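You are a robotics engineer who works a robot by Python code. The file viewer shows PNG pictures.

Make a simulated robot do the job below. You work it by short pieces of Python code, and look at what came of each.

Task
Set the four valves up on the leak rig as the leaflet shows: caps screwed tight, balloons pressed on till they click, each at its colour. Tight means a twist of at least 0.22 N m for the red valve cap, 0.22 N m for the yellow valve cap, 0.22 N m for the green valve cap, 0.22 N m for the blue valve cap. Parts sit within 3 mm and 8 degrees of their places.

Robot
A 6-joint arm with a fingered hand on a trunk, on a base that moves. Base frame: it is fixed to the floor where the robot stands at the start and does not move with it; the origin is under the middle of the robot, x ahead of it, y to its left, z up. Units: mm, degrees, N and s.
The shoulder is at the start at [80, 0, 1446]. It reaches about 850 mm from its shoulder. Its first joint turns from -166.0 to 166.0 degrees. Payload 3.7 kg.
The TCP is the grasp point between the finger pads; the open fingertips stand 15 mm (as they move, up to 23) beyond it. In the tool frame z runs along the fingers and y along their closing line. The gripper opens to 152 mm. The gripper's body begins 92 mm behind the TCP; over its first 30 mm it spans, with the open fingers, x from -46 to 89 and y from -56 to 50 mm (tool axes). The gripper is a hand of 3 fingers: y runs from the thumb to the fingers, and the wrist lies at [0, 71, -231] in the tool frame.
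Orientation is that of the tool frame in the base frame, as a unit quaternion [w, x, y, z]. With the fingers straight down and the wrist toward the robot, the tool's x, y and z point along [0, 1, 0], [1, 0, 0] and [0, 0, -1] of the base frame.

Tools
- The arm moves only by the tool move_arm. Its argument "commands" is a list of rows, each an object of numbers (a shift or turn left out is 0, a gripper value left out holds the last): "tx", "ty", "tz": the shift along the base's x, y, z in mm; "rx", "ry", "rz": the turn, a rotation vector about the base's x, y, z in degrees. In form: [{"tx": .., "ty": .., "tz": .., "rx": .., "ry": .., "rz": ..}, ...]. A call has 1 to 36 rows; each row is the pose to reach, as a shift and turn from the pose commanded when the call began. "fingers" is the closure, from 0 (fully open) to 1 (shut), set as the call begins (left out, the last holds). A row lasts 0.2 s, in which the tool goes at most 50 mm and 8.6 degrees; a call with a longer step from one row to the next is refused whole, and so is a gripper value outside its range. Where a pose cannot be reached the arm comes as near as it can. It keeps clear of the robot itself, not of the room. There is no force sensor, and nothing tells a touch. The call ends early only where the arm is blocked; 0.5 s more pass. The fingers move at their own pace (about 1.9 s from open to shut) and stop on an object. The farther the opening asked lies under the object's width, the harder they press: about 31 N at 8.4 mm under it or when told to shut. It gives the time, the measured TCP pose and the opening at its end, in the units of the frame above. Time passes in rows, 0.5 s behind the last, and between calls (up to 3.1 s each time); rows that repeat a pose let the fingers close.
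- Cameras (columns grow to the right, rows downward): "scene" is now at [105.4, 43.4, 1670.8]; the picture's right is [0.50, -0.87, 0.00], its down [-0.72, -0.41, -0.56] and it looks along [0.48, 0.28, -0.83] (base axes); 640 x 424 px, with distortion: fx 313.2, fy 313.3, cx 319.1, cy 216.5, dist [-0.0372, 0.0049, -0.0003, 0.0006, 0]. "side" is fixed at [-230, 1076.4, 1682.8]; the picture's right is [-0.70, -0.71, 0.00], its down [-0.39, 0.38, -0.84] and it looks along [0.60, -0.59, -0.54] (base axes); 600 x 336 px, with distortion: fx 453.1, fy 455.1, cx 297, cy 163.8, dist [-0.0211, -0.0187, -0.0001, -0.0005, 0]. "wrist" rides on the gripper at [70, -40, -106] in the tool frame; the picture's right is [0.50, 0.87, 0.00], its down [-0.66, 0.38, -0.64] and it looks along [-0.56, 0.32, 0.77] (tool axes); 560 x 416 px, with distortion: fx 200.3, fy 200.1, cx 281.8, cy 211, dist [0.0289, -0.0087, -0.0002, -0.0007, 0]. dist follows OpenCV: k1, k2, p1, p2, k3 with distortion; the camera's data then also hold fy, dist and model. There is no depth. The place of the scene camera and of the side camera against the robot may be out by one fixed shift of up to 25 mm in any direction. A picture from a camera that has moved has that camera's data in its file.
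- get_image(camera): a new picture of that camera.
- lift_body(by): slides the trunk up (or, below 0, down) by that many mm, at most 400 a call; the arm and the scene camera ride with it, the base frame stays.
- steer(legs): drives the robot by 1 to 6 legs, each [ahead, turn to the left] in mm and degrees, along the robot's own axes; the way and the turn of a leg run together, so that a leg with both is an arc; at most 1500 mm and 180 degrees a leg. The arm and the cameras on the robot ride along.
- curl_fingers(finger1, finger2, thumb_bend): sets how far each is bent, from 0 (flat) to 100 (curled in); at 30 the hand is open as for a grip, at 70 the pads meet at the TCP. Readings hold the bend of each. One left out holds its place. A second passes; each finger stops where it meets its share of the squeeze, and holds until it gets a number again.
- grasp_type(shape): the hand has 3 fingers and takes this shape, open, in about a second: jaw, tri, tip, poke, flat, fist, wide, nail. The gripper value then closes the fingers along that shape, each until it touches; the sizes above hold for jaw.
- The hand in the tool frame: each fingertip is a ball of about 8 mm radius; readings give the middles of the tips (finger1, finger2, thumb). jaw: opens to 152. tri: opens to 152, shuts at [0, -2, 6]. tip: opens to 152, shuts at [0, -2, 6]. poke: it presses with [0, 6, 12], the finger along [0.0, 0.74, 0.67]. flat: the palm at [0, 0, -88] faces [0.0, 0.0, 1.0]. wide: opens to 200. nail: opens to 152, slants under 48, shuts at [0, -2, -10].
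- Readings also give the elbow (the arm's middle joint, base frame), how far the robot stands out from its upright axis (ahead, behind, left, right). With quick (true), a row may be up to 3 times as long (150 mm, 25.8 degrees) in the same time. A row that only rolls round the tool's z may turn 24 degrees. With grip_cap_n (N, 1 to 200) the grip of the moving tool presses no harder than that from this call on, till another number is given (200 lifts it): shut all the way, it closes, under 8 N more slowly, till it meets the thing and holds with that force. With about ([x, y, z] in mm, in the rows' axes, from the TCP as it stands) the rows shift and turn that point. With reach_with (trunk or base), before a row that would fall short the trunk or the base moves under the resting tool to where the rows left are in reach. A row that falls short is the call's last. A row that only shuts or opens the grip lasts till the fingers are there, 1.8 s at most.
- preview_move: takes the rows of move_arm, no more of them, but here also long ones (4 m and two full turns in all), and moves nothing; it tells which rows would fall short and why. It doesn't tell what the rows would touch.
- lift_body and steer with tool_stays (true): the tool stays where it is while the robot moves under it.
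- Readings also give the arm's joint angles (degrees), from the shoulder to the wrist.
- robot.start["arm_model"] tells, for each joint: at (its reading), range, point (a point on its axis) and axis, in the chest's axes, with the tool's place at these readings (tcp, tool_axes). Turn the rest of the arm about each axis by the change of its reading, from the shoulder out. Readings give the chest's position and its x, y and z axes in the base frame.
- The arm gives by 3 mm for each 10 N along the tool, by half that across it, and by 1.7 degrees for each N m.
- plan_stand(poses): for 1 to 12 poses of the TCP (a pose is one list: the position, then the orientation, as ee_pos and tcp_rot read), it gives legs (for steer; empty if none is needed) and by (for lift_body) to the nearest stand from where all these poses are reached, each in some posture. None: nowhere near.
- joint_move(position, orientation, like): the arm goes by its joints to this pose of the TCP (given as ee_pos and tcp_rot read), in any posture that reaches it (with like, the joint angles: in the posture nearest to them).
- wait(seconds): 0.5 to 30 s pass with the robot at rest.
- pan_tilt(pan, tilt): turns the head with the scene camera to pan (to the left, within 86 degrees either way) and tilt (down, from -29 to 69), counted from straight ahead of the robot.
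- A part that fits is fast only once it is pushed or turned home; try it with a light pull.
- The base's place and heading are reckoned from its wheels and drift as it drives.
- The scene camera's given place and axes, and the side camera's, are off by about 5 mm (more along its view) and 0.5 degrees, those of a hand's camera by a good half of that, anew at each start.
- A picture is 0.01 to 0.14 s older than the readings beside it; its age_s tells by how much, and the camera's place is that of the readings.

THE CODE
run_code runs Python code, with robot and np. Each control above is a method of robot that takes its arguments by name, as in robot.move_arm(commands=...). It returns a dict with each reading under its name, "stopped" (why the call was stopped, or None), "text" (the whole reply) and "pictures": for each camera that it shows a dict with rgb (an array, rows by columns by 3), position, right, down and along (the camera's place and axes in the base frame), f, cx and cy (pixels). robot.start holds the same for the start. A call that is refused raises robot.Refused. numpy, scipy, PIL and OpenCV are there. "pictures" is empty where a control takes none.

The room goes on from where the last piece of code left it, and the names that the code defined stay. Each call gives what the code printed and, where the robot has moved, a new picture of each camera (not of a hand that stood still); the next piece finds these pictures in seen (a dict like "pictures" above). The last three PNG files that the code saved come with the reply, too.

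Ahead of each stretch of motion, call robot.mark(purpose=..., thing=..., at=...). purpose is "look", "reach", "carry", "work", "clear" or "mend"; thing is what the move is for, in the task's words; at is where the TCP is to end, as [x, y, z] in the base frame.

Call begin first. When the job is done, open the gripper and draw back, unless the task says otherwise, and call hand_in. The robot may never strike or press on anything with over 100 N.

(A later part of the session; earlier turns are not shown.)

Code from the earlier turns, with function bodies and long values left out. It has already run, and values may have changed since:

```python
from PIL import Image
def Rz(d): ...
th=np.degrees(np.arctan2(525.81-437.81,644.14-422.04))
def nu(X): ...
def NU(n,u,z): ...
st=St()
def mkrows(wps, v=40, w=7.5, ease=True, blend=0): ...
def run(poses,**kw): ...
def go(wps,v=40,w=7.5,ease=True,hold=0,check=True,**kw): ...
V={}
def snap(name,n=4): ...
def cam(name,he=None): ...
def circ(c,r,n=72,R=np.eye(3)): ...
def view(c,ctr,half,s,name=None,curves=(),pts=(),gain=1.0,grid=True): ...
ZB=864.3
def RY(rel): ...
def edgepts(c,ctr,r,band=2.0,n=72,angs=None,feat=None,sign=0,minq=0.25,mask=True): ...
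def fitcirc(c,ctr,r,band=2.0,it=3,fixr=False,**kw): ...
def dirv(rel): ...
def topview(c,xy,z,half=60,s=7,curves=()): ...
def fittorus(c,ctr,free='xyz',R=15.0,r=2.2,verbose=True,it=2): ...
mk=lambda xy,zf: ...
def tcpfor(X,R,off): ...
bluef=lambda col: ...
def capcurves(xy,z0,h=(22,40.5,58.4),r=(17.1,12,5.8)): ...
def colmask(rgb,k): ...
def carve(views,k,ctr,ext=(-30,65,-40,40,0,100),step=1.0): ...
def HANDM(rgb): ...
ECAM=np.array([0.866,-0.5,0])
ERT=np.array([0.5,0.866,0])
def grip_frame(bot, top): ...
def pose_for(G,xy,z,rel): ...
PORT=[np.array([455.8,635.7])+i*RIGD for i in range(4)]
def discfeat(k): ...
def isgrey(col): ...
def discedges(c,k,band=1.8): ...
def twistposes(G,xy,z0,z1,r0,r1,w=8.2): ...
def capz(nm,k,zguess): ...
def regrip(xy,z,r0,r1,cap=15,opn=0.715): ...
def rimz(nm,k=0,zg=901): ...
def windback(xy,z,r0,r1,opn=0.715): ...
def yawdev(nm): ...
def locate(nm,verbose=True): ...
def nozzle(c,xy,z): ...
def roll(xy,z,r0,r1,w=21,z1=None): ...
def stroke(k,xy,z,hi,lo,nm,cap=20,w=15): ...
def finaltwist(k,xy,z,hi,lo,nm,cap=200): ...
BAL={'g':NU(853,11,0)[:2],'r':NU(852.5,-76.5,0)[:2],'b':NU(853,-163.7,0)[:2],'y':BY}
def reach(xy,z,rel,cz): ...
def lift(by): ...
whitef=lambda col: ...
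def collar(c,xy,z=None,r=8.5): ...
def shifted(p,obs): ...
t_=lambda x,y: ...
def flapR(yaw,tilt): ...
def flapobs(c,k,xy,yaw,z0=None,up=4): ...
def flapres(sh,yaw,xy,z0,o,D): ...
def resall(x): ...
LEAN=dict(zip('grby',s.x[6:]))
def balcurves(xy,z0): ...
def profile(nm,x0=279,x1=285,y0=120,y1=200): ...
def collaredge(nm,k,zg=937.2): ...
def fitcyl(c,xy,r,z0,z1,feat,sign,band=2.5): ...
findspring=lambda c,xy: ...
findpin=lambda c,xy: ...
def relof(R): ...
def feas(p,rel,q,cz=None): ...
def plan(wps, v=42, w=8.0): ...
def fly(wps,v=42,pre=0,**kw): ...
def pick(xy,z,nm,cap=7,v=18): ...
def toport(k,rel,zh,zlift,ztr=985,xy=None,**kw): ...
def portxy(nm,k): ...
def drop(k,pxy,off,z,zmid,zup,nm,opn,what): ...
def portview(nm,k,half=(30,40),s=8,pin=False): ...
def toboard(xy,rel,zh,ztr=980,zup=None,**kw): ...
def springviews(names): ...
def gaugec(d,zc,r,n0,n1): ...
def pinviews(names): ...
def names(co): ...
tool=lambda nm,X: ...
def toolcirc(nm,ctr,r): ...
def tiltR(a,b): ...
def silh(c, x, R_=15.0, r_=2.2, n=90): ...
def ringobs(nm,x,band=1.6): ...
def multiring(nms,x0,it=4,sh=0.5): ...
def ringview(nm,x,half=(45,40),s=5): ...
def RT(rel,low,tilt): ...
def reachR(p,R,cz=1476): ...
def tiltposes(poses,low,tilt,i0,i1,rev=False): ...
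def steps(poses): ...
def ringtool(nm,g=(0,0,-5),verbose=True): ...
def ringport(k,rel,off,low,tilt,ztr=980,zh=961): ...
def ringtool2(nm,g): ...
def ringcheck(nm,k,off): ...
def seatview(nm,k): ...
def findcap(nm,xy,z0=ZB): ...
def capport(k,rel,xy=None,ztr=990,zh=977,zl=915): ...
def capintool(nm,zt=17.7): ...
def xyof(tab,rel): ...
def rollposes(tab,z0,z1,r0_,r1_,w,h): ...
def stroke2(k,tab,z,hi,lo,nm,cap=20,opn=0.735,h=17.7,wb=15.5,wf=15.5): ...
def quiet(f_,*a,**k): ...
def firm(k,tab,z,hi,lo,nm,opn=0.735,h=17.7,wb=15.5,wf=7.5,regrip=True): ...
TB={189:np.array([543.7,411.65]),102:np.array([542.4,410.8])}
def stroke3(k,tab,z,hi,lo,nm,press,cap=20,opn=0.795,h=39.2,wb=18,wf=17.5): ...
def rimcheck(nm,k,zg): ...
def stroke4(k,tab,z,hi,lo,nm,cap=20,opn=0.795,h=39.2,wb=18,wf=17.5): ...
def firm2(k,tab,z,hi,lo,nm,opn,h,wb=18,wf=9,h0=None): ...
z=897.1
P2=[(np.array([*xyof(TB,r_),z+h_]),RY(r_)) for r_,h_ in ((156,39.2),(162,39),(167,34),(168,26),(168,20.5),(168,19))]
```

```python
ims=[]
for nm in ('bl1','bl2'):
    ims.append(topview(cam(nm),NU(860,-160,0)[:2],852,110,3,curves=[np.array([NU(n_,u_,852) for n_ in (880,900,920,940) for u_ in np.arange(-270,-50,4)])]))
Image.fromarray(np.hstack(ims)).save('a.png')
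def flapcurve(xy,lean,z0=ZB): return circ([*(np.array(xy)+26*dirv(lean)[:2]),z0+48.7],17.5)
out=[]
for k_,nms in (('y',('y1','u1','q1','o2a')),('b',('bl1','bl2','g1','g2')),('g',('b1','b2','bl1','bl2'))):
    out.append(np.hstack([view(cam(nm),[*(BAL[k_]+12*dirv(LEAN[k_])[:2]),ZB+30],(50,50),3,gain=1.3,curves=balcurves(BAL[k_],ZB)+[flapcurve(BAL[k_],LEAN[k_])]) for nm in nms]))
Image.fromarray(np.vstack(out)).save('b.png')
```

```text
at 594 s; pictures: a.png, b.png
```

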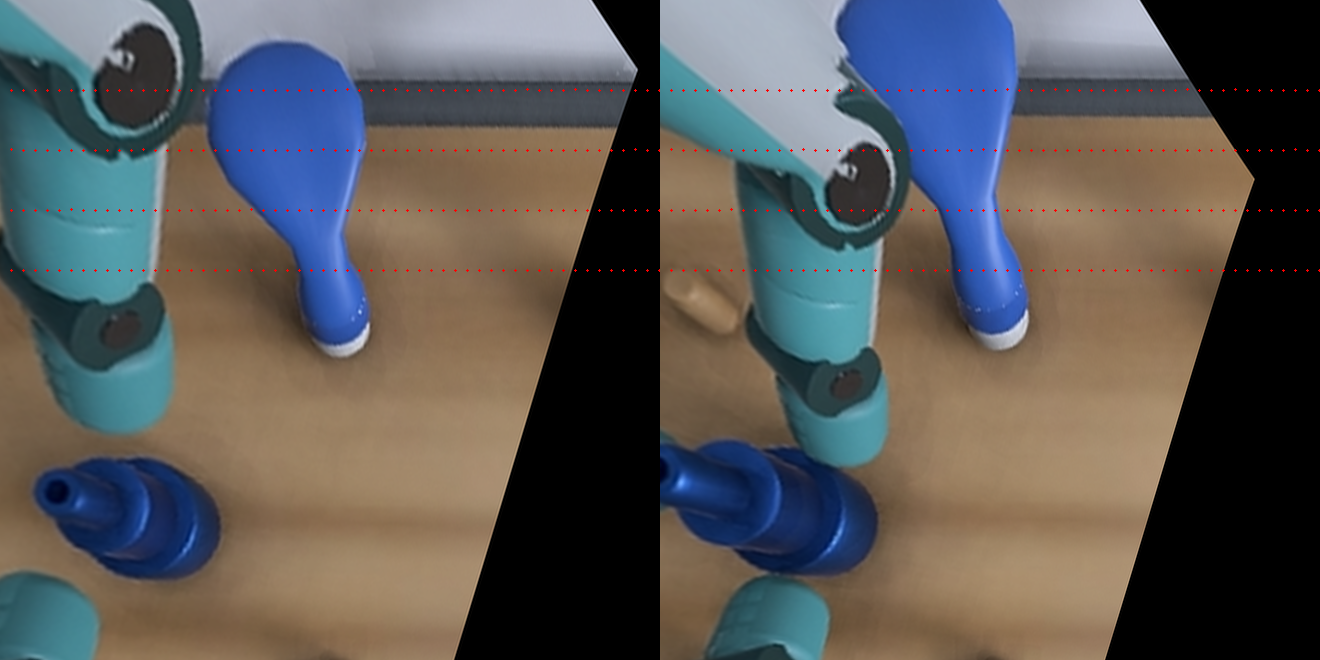

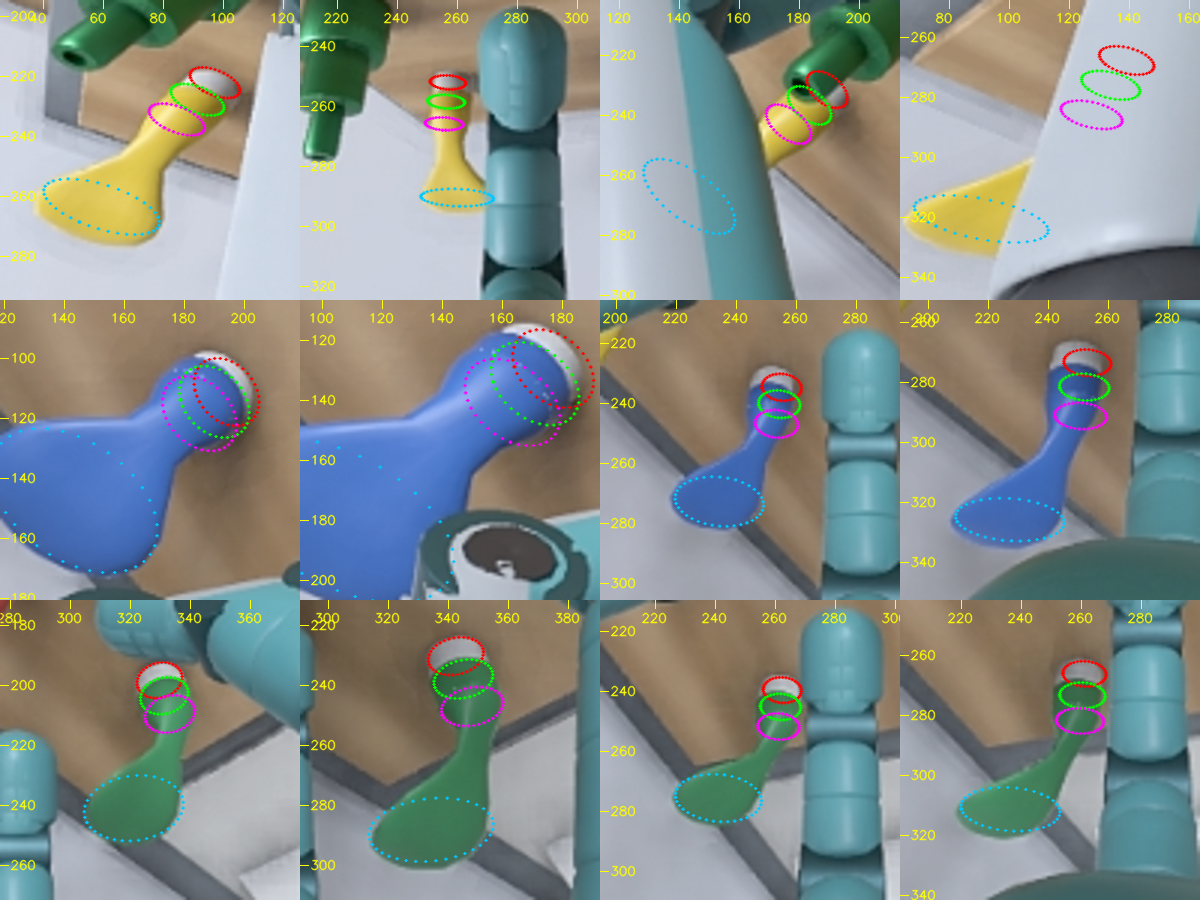

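```python
robot.mark(purpose='clear',thing='blue valve cap',at=[float(st.p[0]),float(st.p[1]),985.])
run([(st.p,st.R)]*3+mkrows([([*st.p[:2],985],st.R)],v=24),fingers=0.72); snap('bl21'); zz=capz('bl21',3,897); print('yaw now',yawdev('bl21'))
by_=NU(854.5,-253,0)[:2]; ln=-6.4
hv=by_-6*dirv(ln)[:2]
robot.mark(purpose='reach',thing='yellow balloon',at=[float(by_[0]),float(by_[1]),882.])
s_=nu(st.p);e_=nu([*hv,0])
wps=[(NU(s_[0]+12,s_[1]-55,990),147),(NU(735,-30,1000),133),(NU(e_[0]-25,e_[1]+40,1008),116),(np.array([*hv,1008.]),120+ln)]
fly(wps,v=[36,47,46,24],fingers=0.67); snap('w1')
def findbal(nm,xy,ln,z0=ZB):
    c=cam(nm);f1=collar(c,np.array(xy),z0,r=8.8);p_=f1[0][:2]
    f2=fitcirc(c,[*(p_+26*dirv(ln)[:2]),z0+48.7],17.5,4.0,angs=th+ln+np.arange(-105,106,5),fixr=True,it=4)
    d=Rz(-th)[:2,:2]@(f2[0][:2]-p_);print('  collar',p_.round(2),nu([*p_,0]).round(1),f1[2:],'flap',d.round(1),f2[2:],'lean %.1f'%np.degrees(np.arctan2(d[1],d[0])))
    return p_,np.degrees(np.arctan2(d[1],d[0]))
def balview(nm,p_,ln,z0=ZB,s=7): return view(cam(nm),[*(p_+12*dirv(ln)[:2]),z0+30],(55,55),s,gain=1.3,curves=balcurves(p_,z0)+[flapcurve(p_,ln,z0)])
p_,l_=findbal('w1',by_,ln,ZB-0.7); Image.fromarray(balview('w1',p_,l_,ZB-0.7)).save('a.png')
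```

```text
t 597.3 stopped None ee [541.1, 410.4, 987.2] cmd [543.1 411.3 985. ] yaw 150.8 open 44.0 bend [59.0, 59.0, 59.0] q [-16.8, -0.5, 0.0, 116.3, -33.2, -92.0, -129.9] chest [227.8, 154.6, 1475.7]
bl21 ee-cmd [-2.  -0.9  2.2] [-0.23  0.26 -0.16] cam-cmd [-2.9 -1.7  1.2] [-0.19  0.26 -0.11] fk-cmd [-1.3  0.4  0.6] [-0.12  0.19  0.06]
bl21 dev [-0.37  0.66  0.45] rot [-0.21  0.26  0.16] [(0, 21), (1, 22), (2, 85), (3, 50)] res 0.27
  nozzle px [282.9 178.1] r 0.1 cap bottom z 897.50 miss 0.21
yaw now -0.13
rows 13 [150, 147, 144, 140, 136, 132, 129, 125, 121, 118, 115, 114, 114]
t 600.5 stopped None ee [880.7, 76.7, 1009.9] cmd [ 881.8   78.  1008. ] yaw 113.4 open 51.3 bend [57.0, 57.0, 57.0] q [42.0, 48.7, 0.0, 40.7, -27.2, -58.6, -134.9] chest [227.8, 154.4, 1475.7]
w1 ee-cmd [-1.1 -1.3  1.9] [-0.11 -0.04 -0.19] cam-cmd [-1.8 -0.9  1.9] [ 0.01 -0.09 -0.04] fk-cmd [-0.   0.8  0.6] [-0.13 -0.07 -0.01]
  collar [886.74  80.74] [ 854.1 -251.6    0. ] (31, 0.12) flap [24.4 -2.5] (30, 0.33) lean -5.8
at 600 s; pictures: scene, wrist, side, a.png
```

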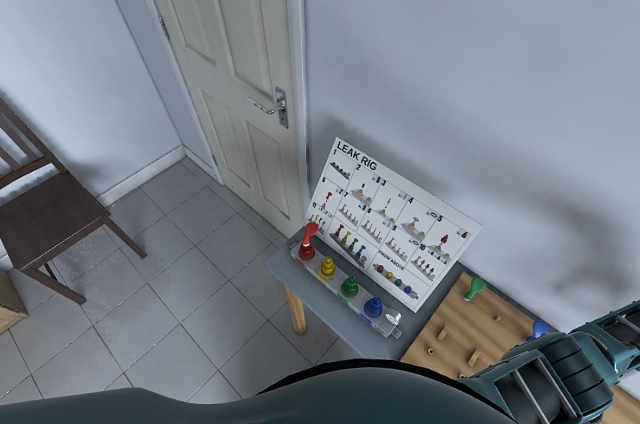

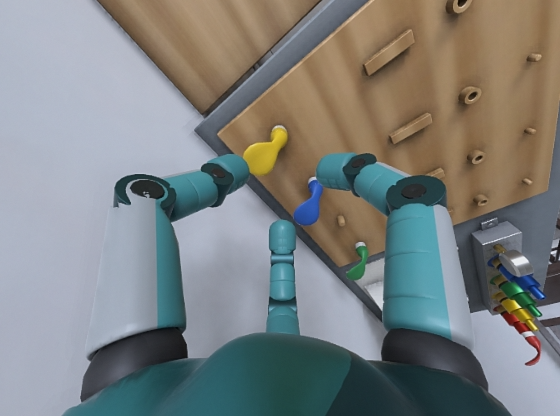

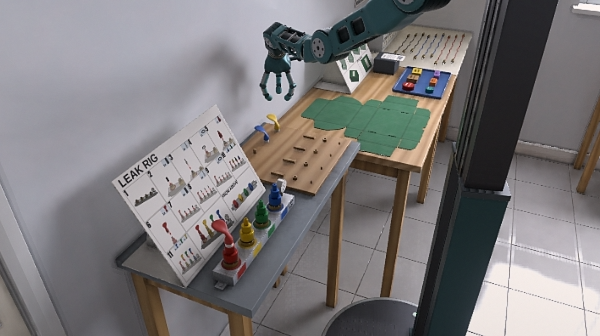

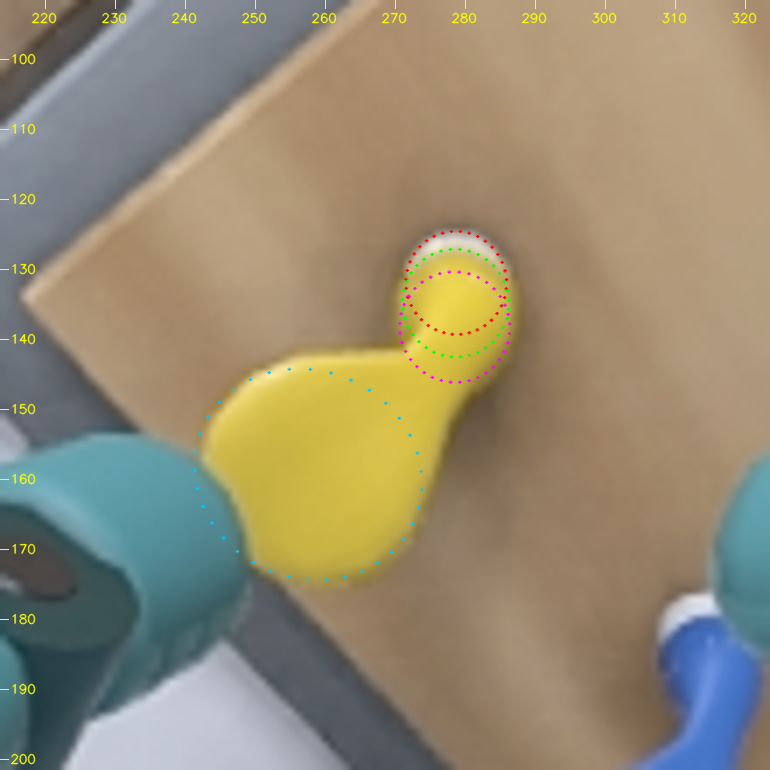

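```python
lift(-112); snap('w2'); p2,l2=findbal('w2',p_,l_,ZB-0.5); Image.fromarray(balview('w2',p2,l_,ZB-0.5,6)).save('a.png')
```

```text
t 602.5 stopped None ee [880.4, 76.4, 897.9] cmd [881.8  78.  896. ] yaw 113.6 open 51.3 bend [57.0, 57.0, 57.0] q [42.0, 48.6, 0.0, 41.0, -27.2, -58.7, -135.0] chest [227.1, 155.8, 1364.8]
w2 ee-cmd [-1.4 -1.6  1.9] [-0.21 -0.09 -0.04] cam-cmd [-1.4 -0.9  2. ] [-0.18 -0.18 -0.05] fk-cmd [0.  0.6 2.2] [-0.19 -0.14  0.02]
  collar [886.18  80.32] [ 853.5 -251.8    0. ] (31, 0.1) flap [27.6 -0.1] (40, 0.24) lean -0.2
at 602 s; pictures: scene, wrist, side, a.png
```

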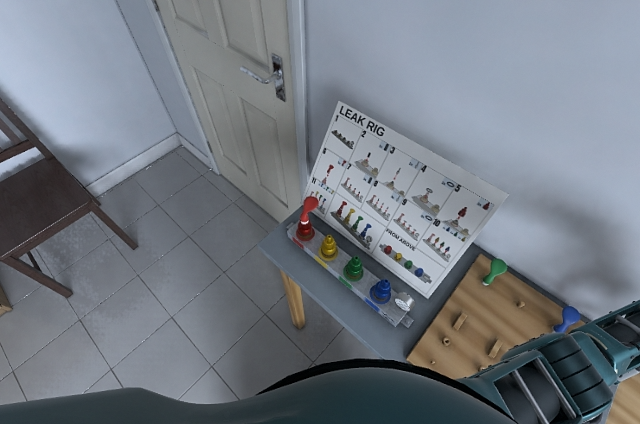

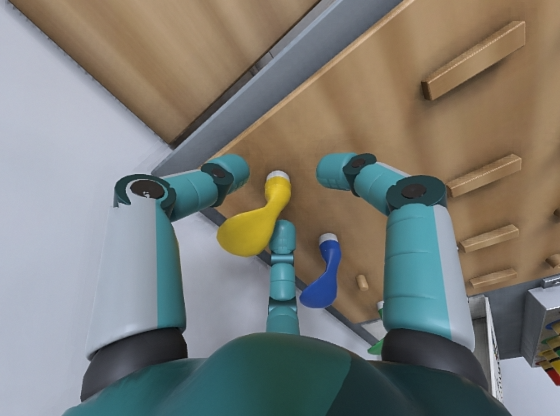

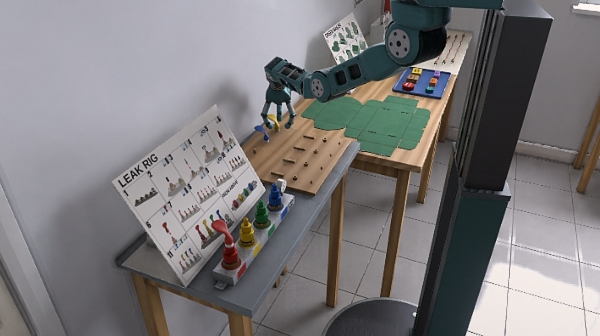

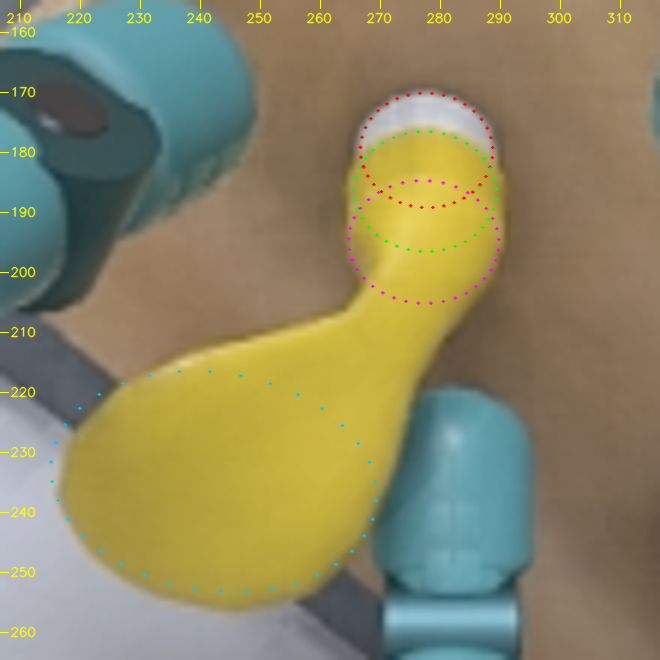

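```python
findbal('b2',NU(855.8,-77.7,0)[:2],-16.3,ZB-0.3)
go([([*p2,889],st.R),([*p2,881.6],st.R)],v=[5,5],fingers=0.80); snap('w3'); p3,l3=findbal('w3',p2,l_,ZB-0.5)
d_=np.r_[p3-st.p[:2],0]@st.R; print('cam/right',(d_@ECAM).round(2),(d_@ERT).round(2))
findbal('b3',NU(855.8,-77.7,0)[:2],-16.3,ZB)
Image.fromarray(np.hstack([view(nm,(262,225),(60,65),5,gain=1.3) for nm in ('b3','w3')])).save('a.png')
```

```text
collar [824.1  242.66] [855.5 -78.    0. ] (31, 0.1) flap [26.6 -5.4] (38, 0.24) lean -11.5
t 603.9 stopped None ee [884.1, 80.9, 882.7] cmd [886.2  80.3 881.6] yaw 113.6 open 28.5 bend [68.0, 66.0, 63.0] q [41.7, 51.5, 0.0, 31.5, -29.3, -53.1, -130.9] chest [228.5, 155.8, 1364.3]
w3 ee-cmd [-2.1  0.6  1.1] [-0.21 -0.09 -0.04] cam-cmd [-1.4  0.2  1. ] [-0.13 -0.16  0.03] fk-cmd [-0.4  1.3  0.5] [-0.   -0.1  -0.04]
  collar [886.17  79.2 ] [ 853.  -252.8    0. ] (17, 0.09) flap [28.9 -0.3] (40, 0.39) lean -0.6
cam/right 1.08 -0.28
  collar [822.64 241.87] [853.9 -78.2   0. ] (25, 0.09) flap [26.5 -6.9] (37, 0.36) lean -14.6
at 604 s; pictures: scene, wrist, side, a.png
```

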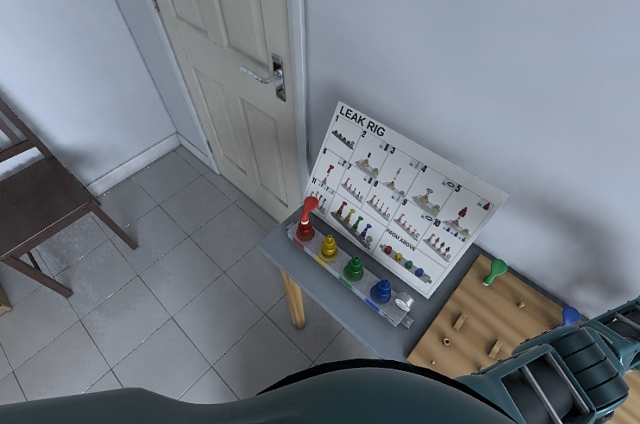

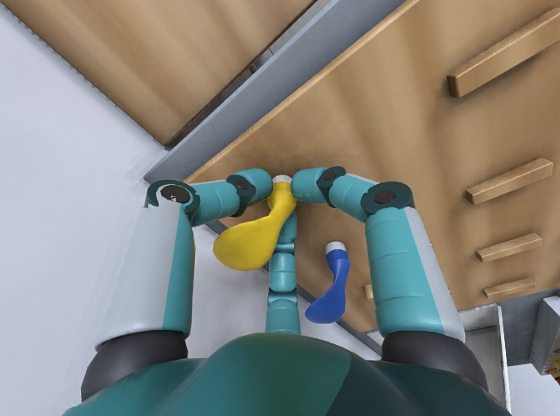

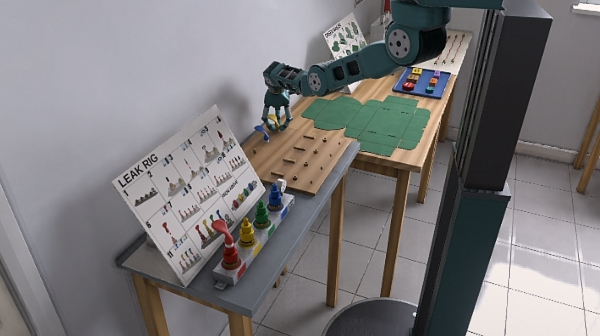

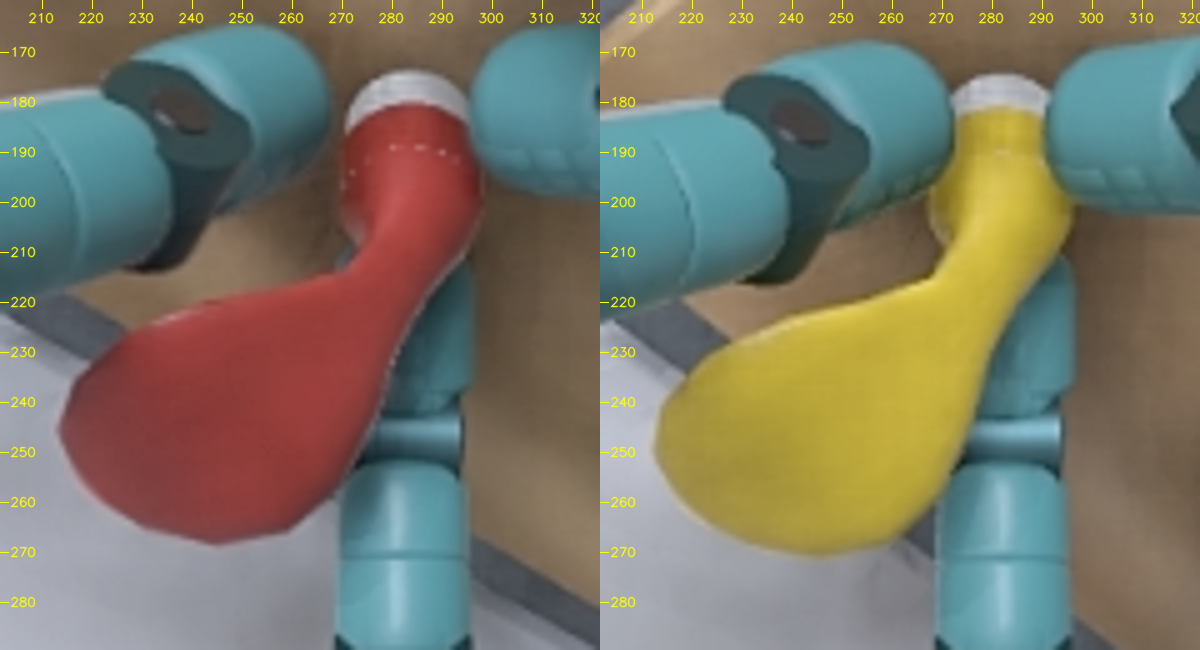

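```python
print(st.last['fingertips'])
r=run([(st.p,st.R)]*2,fingers=1.0,grip_cap_n=7); snap('w4'); print(r['fingertips'])
Image.fromarray(np.hstack([view(nm,(262,225),(60,65),5,gain=1.3) for nm in ('b4','w4')])).save('a.png')
```

```text
[[12.8, 7.3, 2.6], [-15.8, 9.6, 3.5], [0.4, -15.4, 2.8]]
t 605.2 stopped None ee [884.5, 77.8, 881.6] cmd [886.2  80.3 881.6] yaw 113.4 open 18.4 bend [66.0, 64.0, 67.0] q [41.7, 51.5, 0.0, 31.5, -29.4, -53.1, -131.0] chest [229.2, 153.8, 1365.2]
w4 ee-cmd [-1.7 -2.5  0. ] [-0.21 -0.09 -0.19] cam-cmd [-2.  -1.9  1.3] [-0.2  -0.04 -0.09] fk-cmd [-0.6  0.8  1.5] [-0.15 -0.04  0.05]
[[14.9, 8.8, 5.6], [-18.1, 10.4, 4.5], [-0.1, -13.0, 5.7]]
at 605 s; pictures: scene, wrist, side, a.png
```

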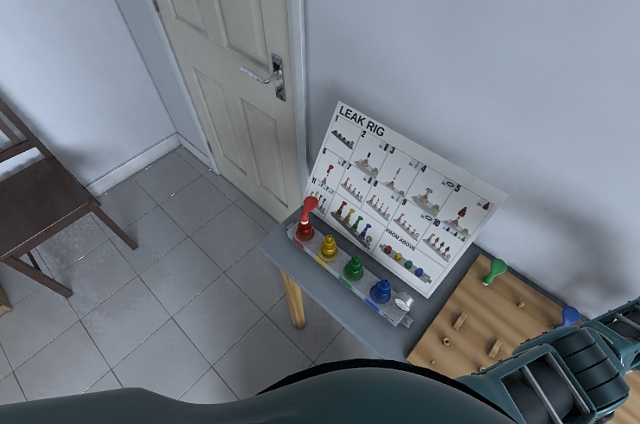

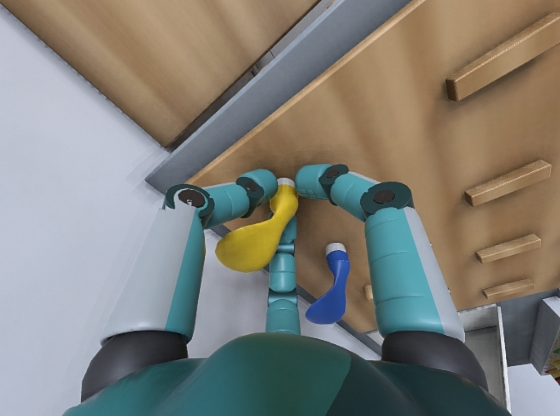

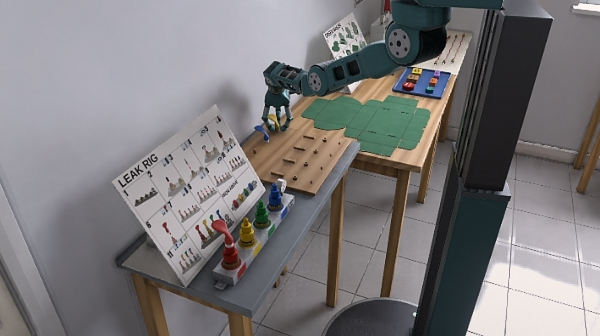

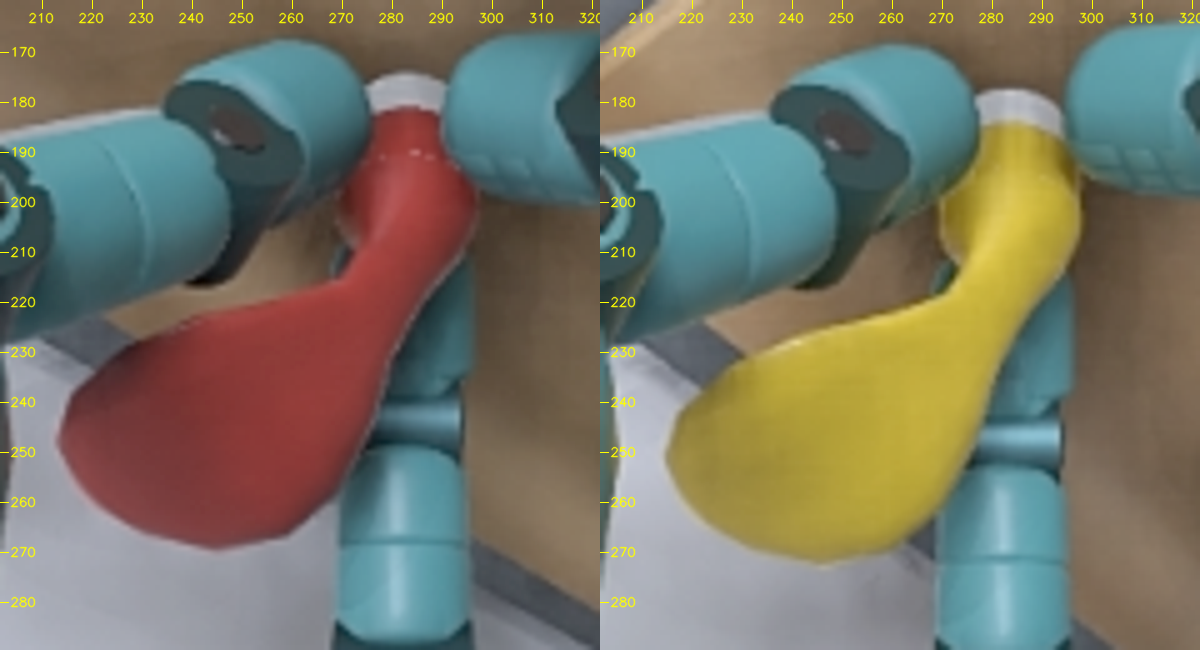

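```python
r=run([(st.p,st.R)]*4,fingers=1.0,grip_cap_n=10); snap('w5'); print(r['fingertips'])
Image.fromarray(np.hstack([view(nm,(262,225),(60,65),5,gain=1.3) for nm in ('b4','w5')])).save('a.png')
```

```text
t 606.1 stopped None ee [884.6, 78.0, 881.1] cmd [886.2  80.3 881.6] yaw 113.4 open 17.7 bend [68.0, 64.0, 67.0] q [41.7, 51.5, 0.0, 31.4, -29.4, -53.0, -130.9] chest [229.4, 153.7, 1365.2]
w5 ee-cmd [-1.6 -2.3 -0.5] [-0.21 -0.09 -0.19] cam-cmd [-2.  -1.7  0.8] [-0.2  -0.02 -0.06] fk-cmd [-0.6  1.   1. ] [-0.09 -0.08  0.02]
[[12.4, 7.5, 3.9], [-17.0, 9.7, 4.8], [0.4, -10.9, 4.6]]
at 606 s; pictures: scene, wrist, side, a.png
```

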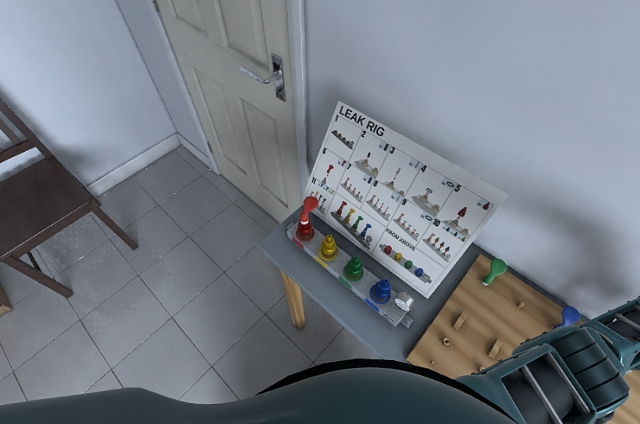

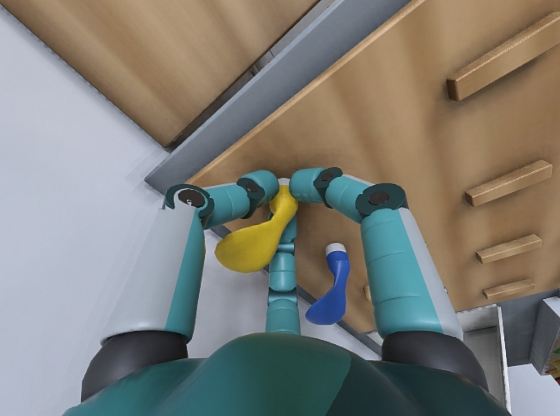

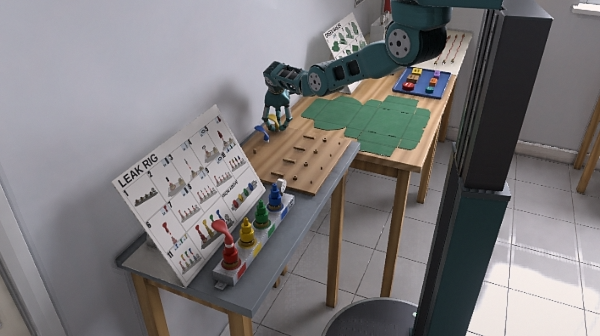

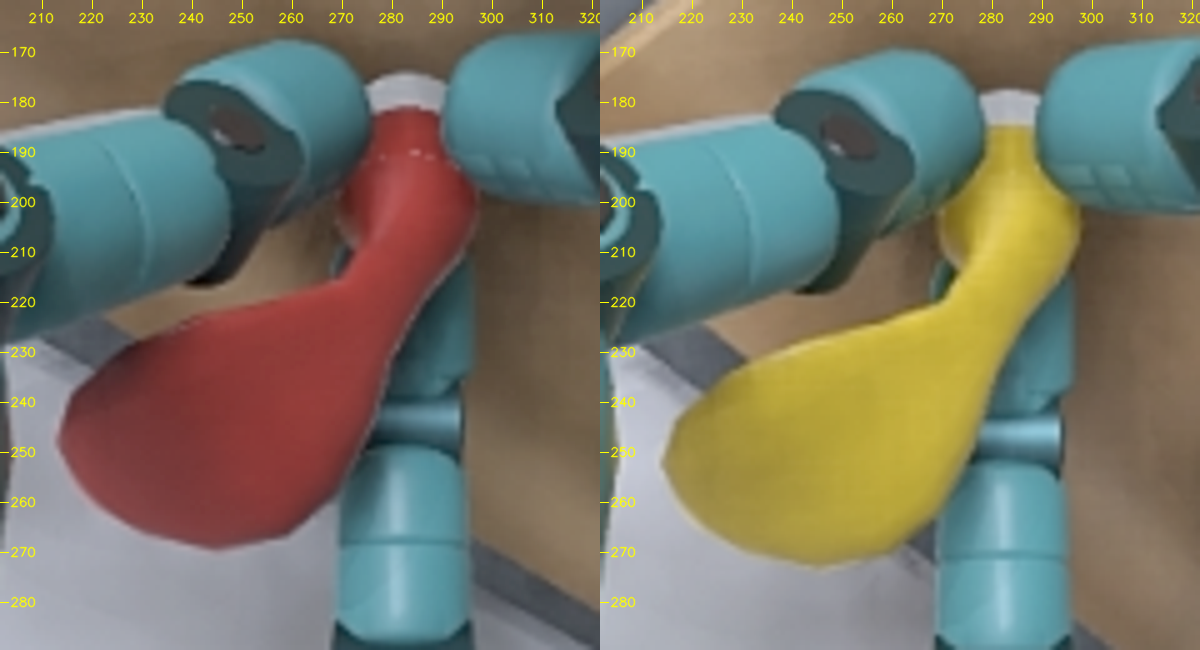

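```python
robot.mark(purpose='carry',thing='yellow balloon onto the yellow valve cap',at=[float(PORT[1][0]),float(PORT[1][1]),951.])
lift(112); snap('w6'); print(st.last['fingertips'])
Image.fromarray(np.hstack([view(nm,(262,225),(60,65),5,gain=1.3) for nm in ('b5','w6')])).save('a.png')
```

```text
t 608.0 stopped None ee [884.7, 80.1, 994.2] cmd [886.2  80.3 993.6] yaw 113.4 open 17.0 bend [68.0, 64.0, 67.0] q [41.7, 51.4, 0.0, 31.7, -29.4, -53.1, -131.0] chest [228.3, 154.1, 1474.6]
w6 ee-cmd [-1.5 -0.2  0.6] [-0.21 -0.09 -0.19] cam-cmd [-1.6 -1.4 -1.4] [-0.09 -0.09 -0.11] fk-cmd [-0.4  0.8 -1.1] [-0.16 -0.14  0.05]
[[12.4, 7.5, 3.9], [-17.0, 9.7, 4.8], [0.4, -10.9, 4.6]]
at 608 s; pictures: scene, wrist, side, a.png
```

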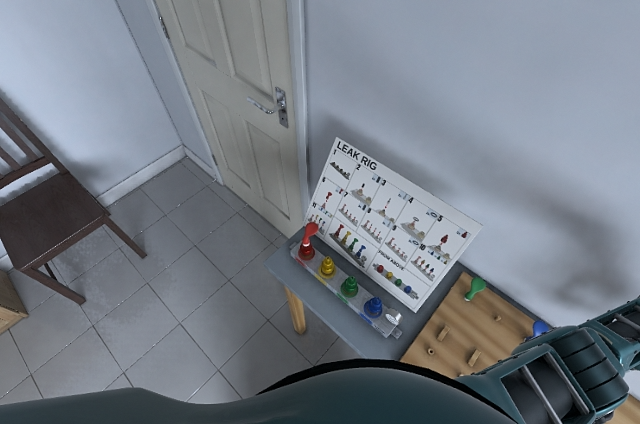

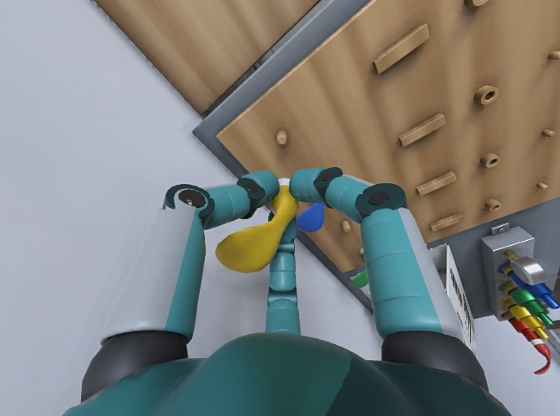

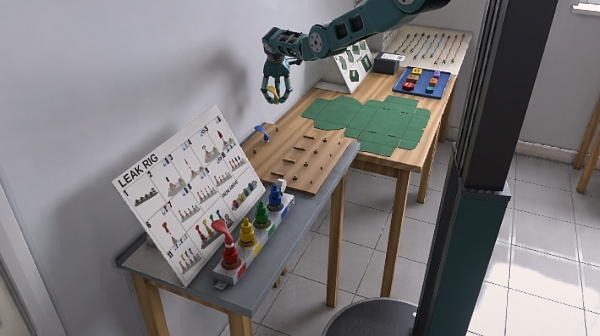

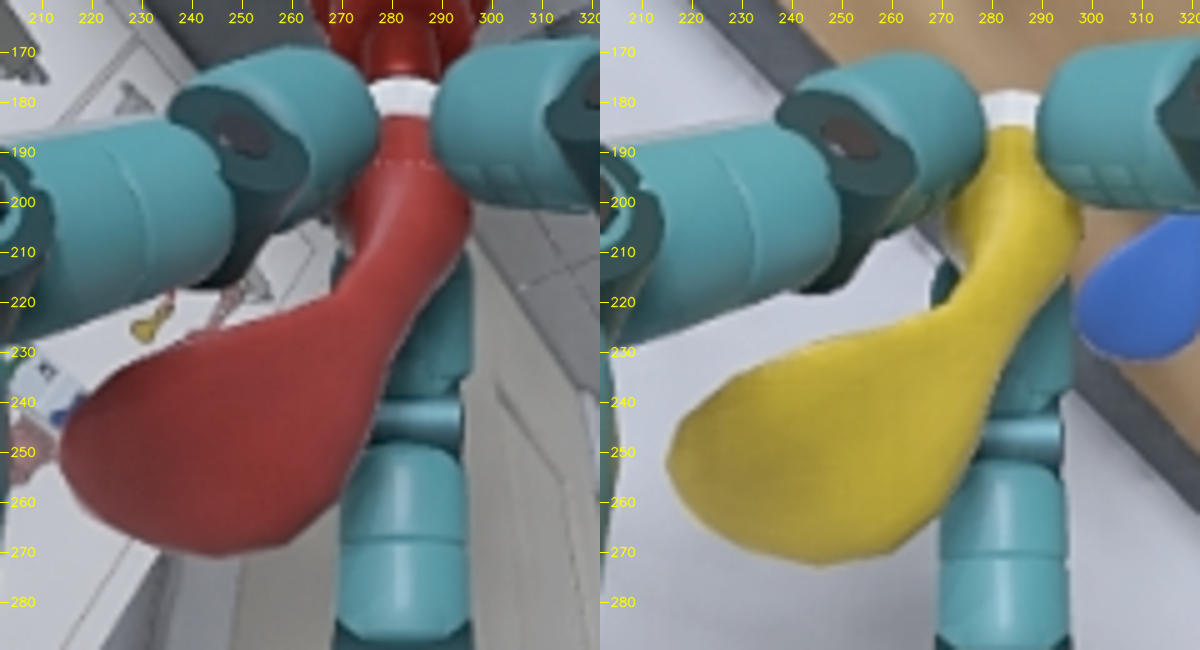

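```python
print([(r_,z_,reach(PORT[1],z_,r_,1475)) for r_ in (120,122,124) for z_ in (960,977,982)])
def balport(k,rel,zh=980,ztr=990,xy=None):
    xy=PORT[k] if xy is None else xy
    s_=nu(st.p);e_=nu([*xy,0]);r0_=relof(st.R)
    wps=[(NU(s_[0]-45,min(s_[1]+45,-10),ztr+2),r0_+2),(NU(715,max(-30,s_[1]+15),ztr+2),128),(NU(e_[0]-6,e_[1]-50,ztr),131),(np.array([*xy,zh+4]),rel+3),(np.array([*xy,zh]),rel)]
    return plan(wps,v=[32,46,46,26,8])
poses=balport(1,124); print(len(poses),[(nu(p_).round().astype(int).tolist(),int(round(relof(R_)))) for p_,R_ in poses])
```

```text
[(120, 960, [-37, 22, 0, 79, -41, -112, -82]), (120, 977, [-37, 23, 0, 82, -41, -114, -85]), (120, 982, [-37, 23, 0, 83, -42, -115, -85]), (122, 960, [-37, 22, 0, 80, -41, -111, -84]), (122, 977, [-37, 22, 0, 83, -42, -113, -86]), (122, 982, [-37, 22, 0, 84, -42, -114, -87]), (124, 960, [-37, 22, 0, 80, -41, -110, -85]), (124, 977, [-37, 22, 0, 84, -42, -112, -88]), (124, 982, [-37, 22, 0, 85, -42, -113, -89])]
17 [([841, -239, 993], 114), ([819, -217, 992], 115), ([797, -184, 992], 117), ([775, -144, 992], 120), ([754, -103, 992], 123), ([732, -63, 992], 126), ([713, -21, 992], 128), ([704, 24, 992], 128), ([696, 69, 991], 129), ([687, 114, 991], 129), ([678, 159, 991], 130), ([669, 204, 991], 130), ([660, 249, 990], 131), ([651, 293, 990], 131), ([654, 319, 987], 129), ([657, 343, 984], 127), ([657, 343, 980], 124)]
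at 608 s; pictures: none, as the robot has not moved
```

```python
run(poses,fingers=1.0,grip_cap_n=25); snap('w7'); x,c=locate('w7'); pxy=portxy('w7',1); print(st.last['fingertips'])
def collartool(nm,zt=17.5):
    v=V[nm];c=cam(nm);z0=v['p'][2]-zt;a0=np.degrees(np.arctan2(*(c['position'][:2]-v['p'][:2])[::-1]));out=[]
    # sideways: middle of the sleeve's outline; along the view: the two edges of the white band
    for z,rr,sg in ((z0,8.8,-1),(z0+10,9,1)):
        E=edgepts(c,[*v['p'][:2],z],rr,3.5,angs=a0+np.arange(-14,15,2),feat=lambda col:col.min(-1),sign=sg,mask=False,minq=0)
        out.append(float(np.median(np.hypot(*(E[:,:2]-v['p'][:2]).T))-rr))
    E=edgepts(c,[*v['p'][:2],z0+21],9.3,2.5,angs=np.r_[a0+np.arange(84,106,2),a0-np.arange(84,106,2)],mask=False,minq=0)
    lat=((E-v['p'])@v['R'])@ERT; print('  ',nm,'toward cam: bottom %.2f band top %.2f'%tuple(out),'sideways %.2f'%((np.median(lat[lat>0])+np.median(lat[lat<0]))/2),'width %.1f'%(np.median(lat[lat>0])-np.median(lat[lat<0])))
collartool('b5',17.7);collartool('b4',17.7);collartool('w5');collartool('w7')
Image.fromarray(np.hstack([view(cam(nm),(275,200),(45,65),6,gain=1.3,curves=balcurves(V[nm]['p'][:2],V[nm]['p'][2]-17.6)) for nm in ('b5','w7')])).save('a.png')
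```

```text
t 611.9 stopped None ee [482.9, 559.8, 980.3] cmd [484.6 561.1 980. ] yaw 124.1 open 16.6 bend [70.0, 65.0, 68.0] q [-37.7, 21.8, 0.0, 84.2, -42.1, -112.5, -88.0] chest [227.9, 153.4, 1475.4]
w7 ee-cmd [-1.7 -1.3  0.3] [ 0.05 -0.1   0.08] cam-cmd [-0.9 -2.3  0.9] [ 0.07 -0.26  0.04] fk-cmd [-0.7  0.4 -0.5] [ 0.13 -0.26  0.09]
w7 dev [ 0.47  0.86 -1.32] rot [ 0.06 -0.18  0.17] [(1, 83), (2, 96)] res 0.28
w7 dev [ 0.47  0.86 -1.32] rot [ 0.06 -0.18  0.17] [(1, 83), (2, 96)] res 0.28
  port direct [483.875 560.363] by rig [484.134 560.223]
[[10.3, 5.4, 3.3], [-17.0, 9.7, 4.8], [0.3, -10.0, 6.0]]
   b5 toward cam: bottom 0.50 band top 0.60 sideways -0.88 width 19.9
   b4 toward cam: bottom 1.20 band top 1.90 sideways 0.45 width 18.3
   w5 toward cam: bottom -1.30 band top -0.90 sideways 0.68 width 18.6
   w7 toward cam: bottom -2.20 band top -2.40 sideways 1.11 width 17.9
at 612 s; pictures: scene, wrist, side, a.png
```

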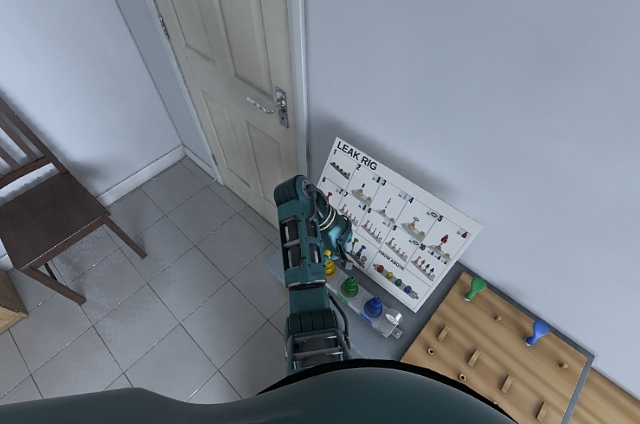

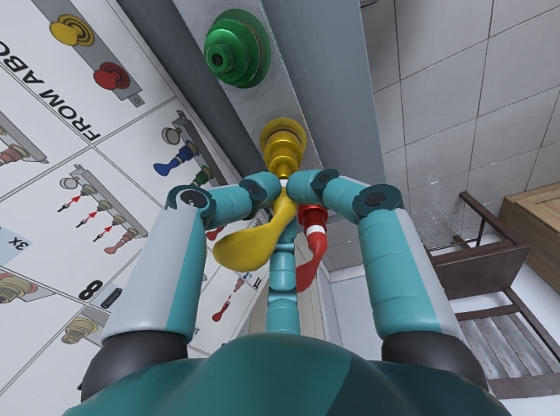

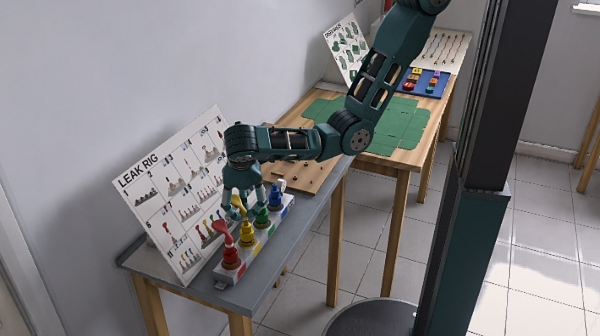

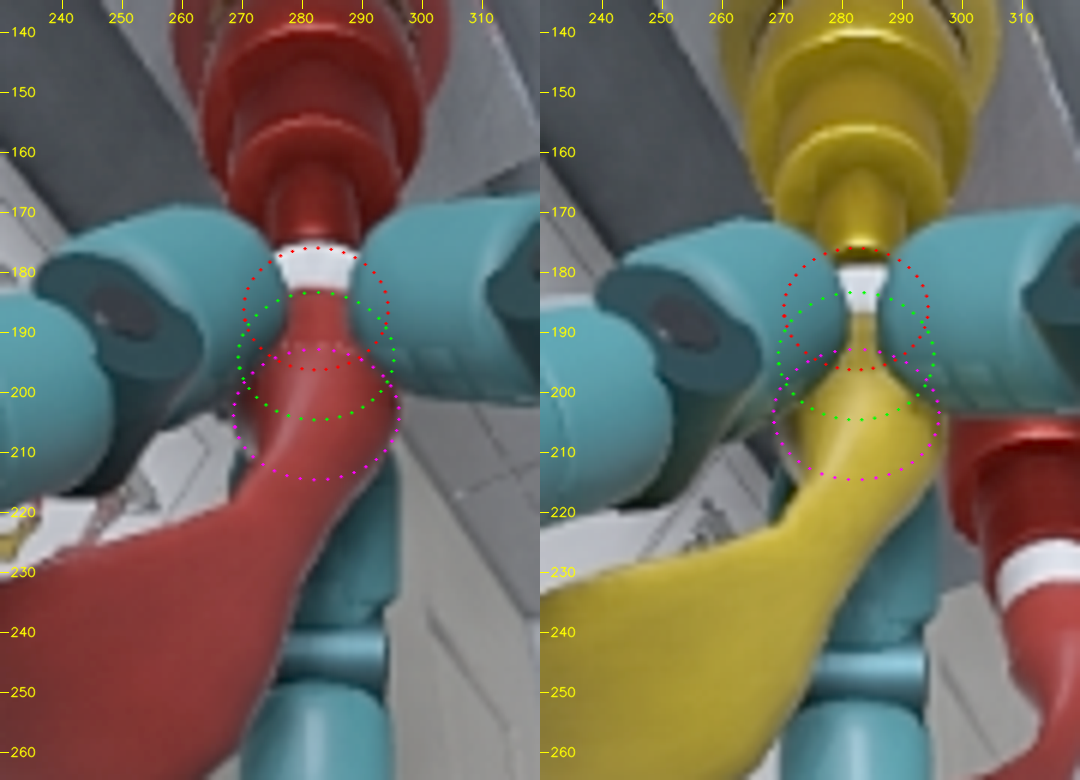

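```python
OFFy=-2.2*ECAM+1.1*ERT+np.array([0,0,17.5])
nz=PORT[1]-V['w7']['dev'][:2]
Rr=RY(120.5); go([(tcpfor([*nz,959.0],Rr,OFFy),Rr)],v=4,w=2); snap('w8'); x,c=locate('w8')
def nozzleaxis(nm,k,zb=897.1):
    x,c=locate(nm,False);a0=np.degrees(np.arctan2(*(c['position'][:2]-PORT[k])[::-1]))
    E=edgepts(c,[*PORT[k],zb+48],5.8,2.0,angs=np.r_[a0+np.arange(86,96,2),a0-np.arange(86,96,2)],mask=False,minq=0)
    e2=np.array([-np.sin(np.radians(a0)),np.cos(np.radians(a0))]);lat=(E[:,:2]-PORT[k])@e2
    print('  nozzle sideways of port axis %.2f width %.1f'%((np.median(lat[lat>0])+np.median(lat[lat<0]))/2,np.median(lat[lat>0])-np.median(lat[lat<0])))
    return c
c=nozzleaxis('w8',1); collartool('w8')
col=tool('w8',OFFy)+x[:3]; print('collar',col.round(2),'port',PORT[1],'err',(col[:2]-PORT[1]).round(2))
Image.fromarray(view(c,(283,180),(30,45),10,gain=1.3,curves=[circ([*PORT[1],897.1+40.5],12),circ([*PORT[1],897.1+58.4],5.8),circ([*PORT[1],col[2]],8.8),circ([*PORT[1],col[2]+21],9)])).save('a.png')
```

```text
t 613.0 stopped None ee [482.3, 557.7, 977.0] cmd [484.9 557.9 976.5] yaw 120.5 open 16.5 bend [69.0, 65.0, 68.0] q [-37.3, 22.0, 0.0, 83.3, -41.5, -114.0, -85.0] chest [228.5, 154.4, 1475.5]
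w8 ee-cmd [-2.6 -0.2  0.5] [ 0.21  0.1  -0.01] cam-cmd [-2.4 -0.6  0.1] [ 0.12 -0.01 -0.03] fk-cmd [-1.2  1.   0.2] [ 0.22 -0.03  0.1 ]
w8 dev [ 0.34  1.24 -0.91] rot [0.16 0.05 0.1 ] [(1, 82), (2, 90)] res 0.27
  nozzle sideways of port axis -0.06 width 9.3
   w8 toward cam: bottom -2.20 band top -2.30 sideways 0.46 width 16.3
collar [484.47 561.47 958.09] port [484.6  561.08] err [-0.13  0.39]
at 613 s; pictures: scene, wrist, side, a.png
```

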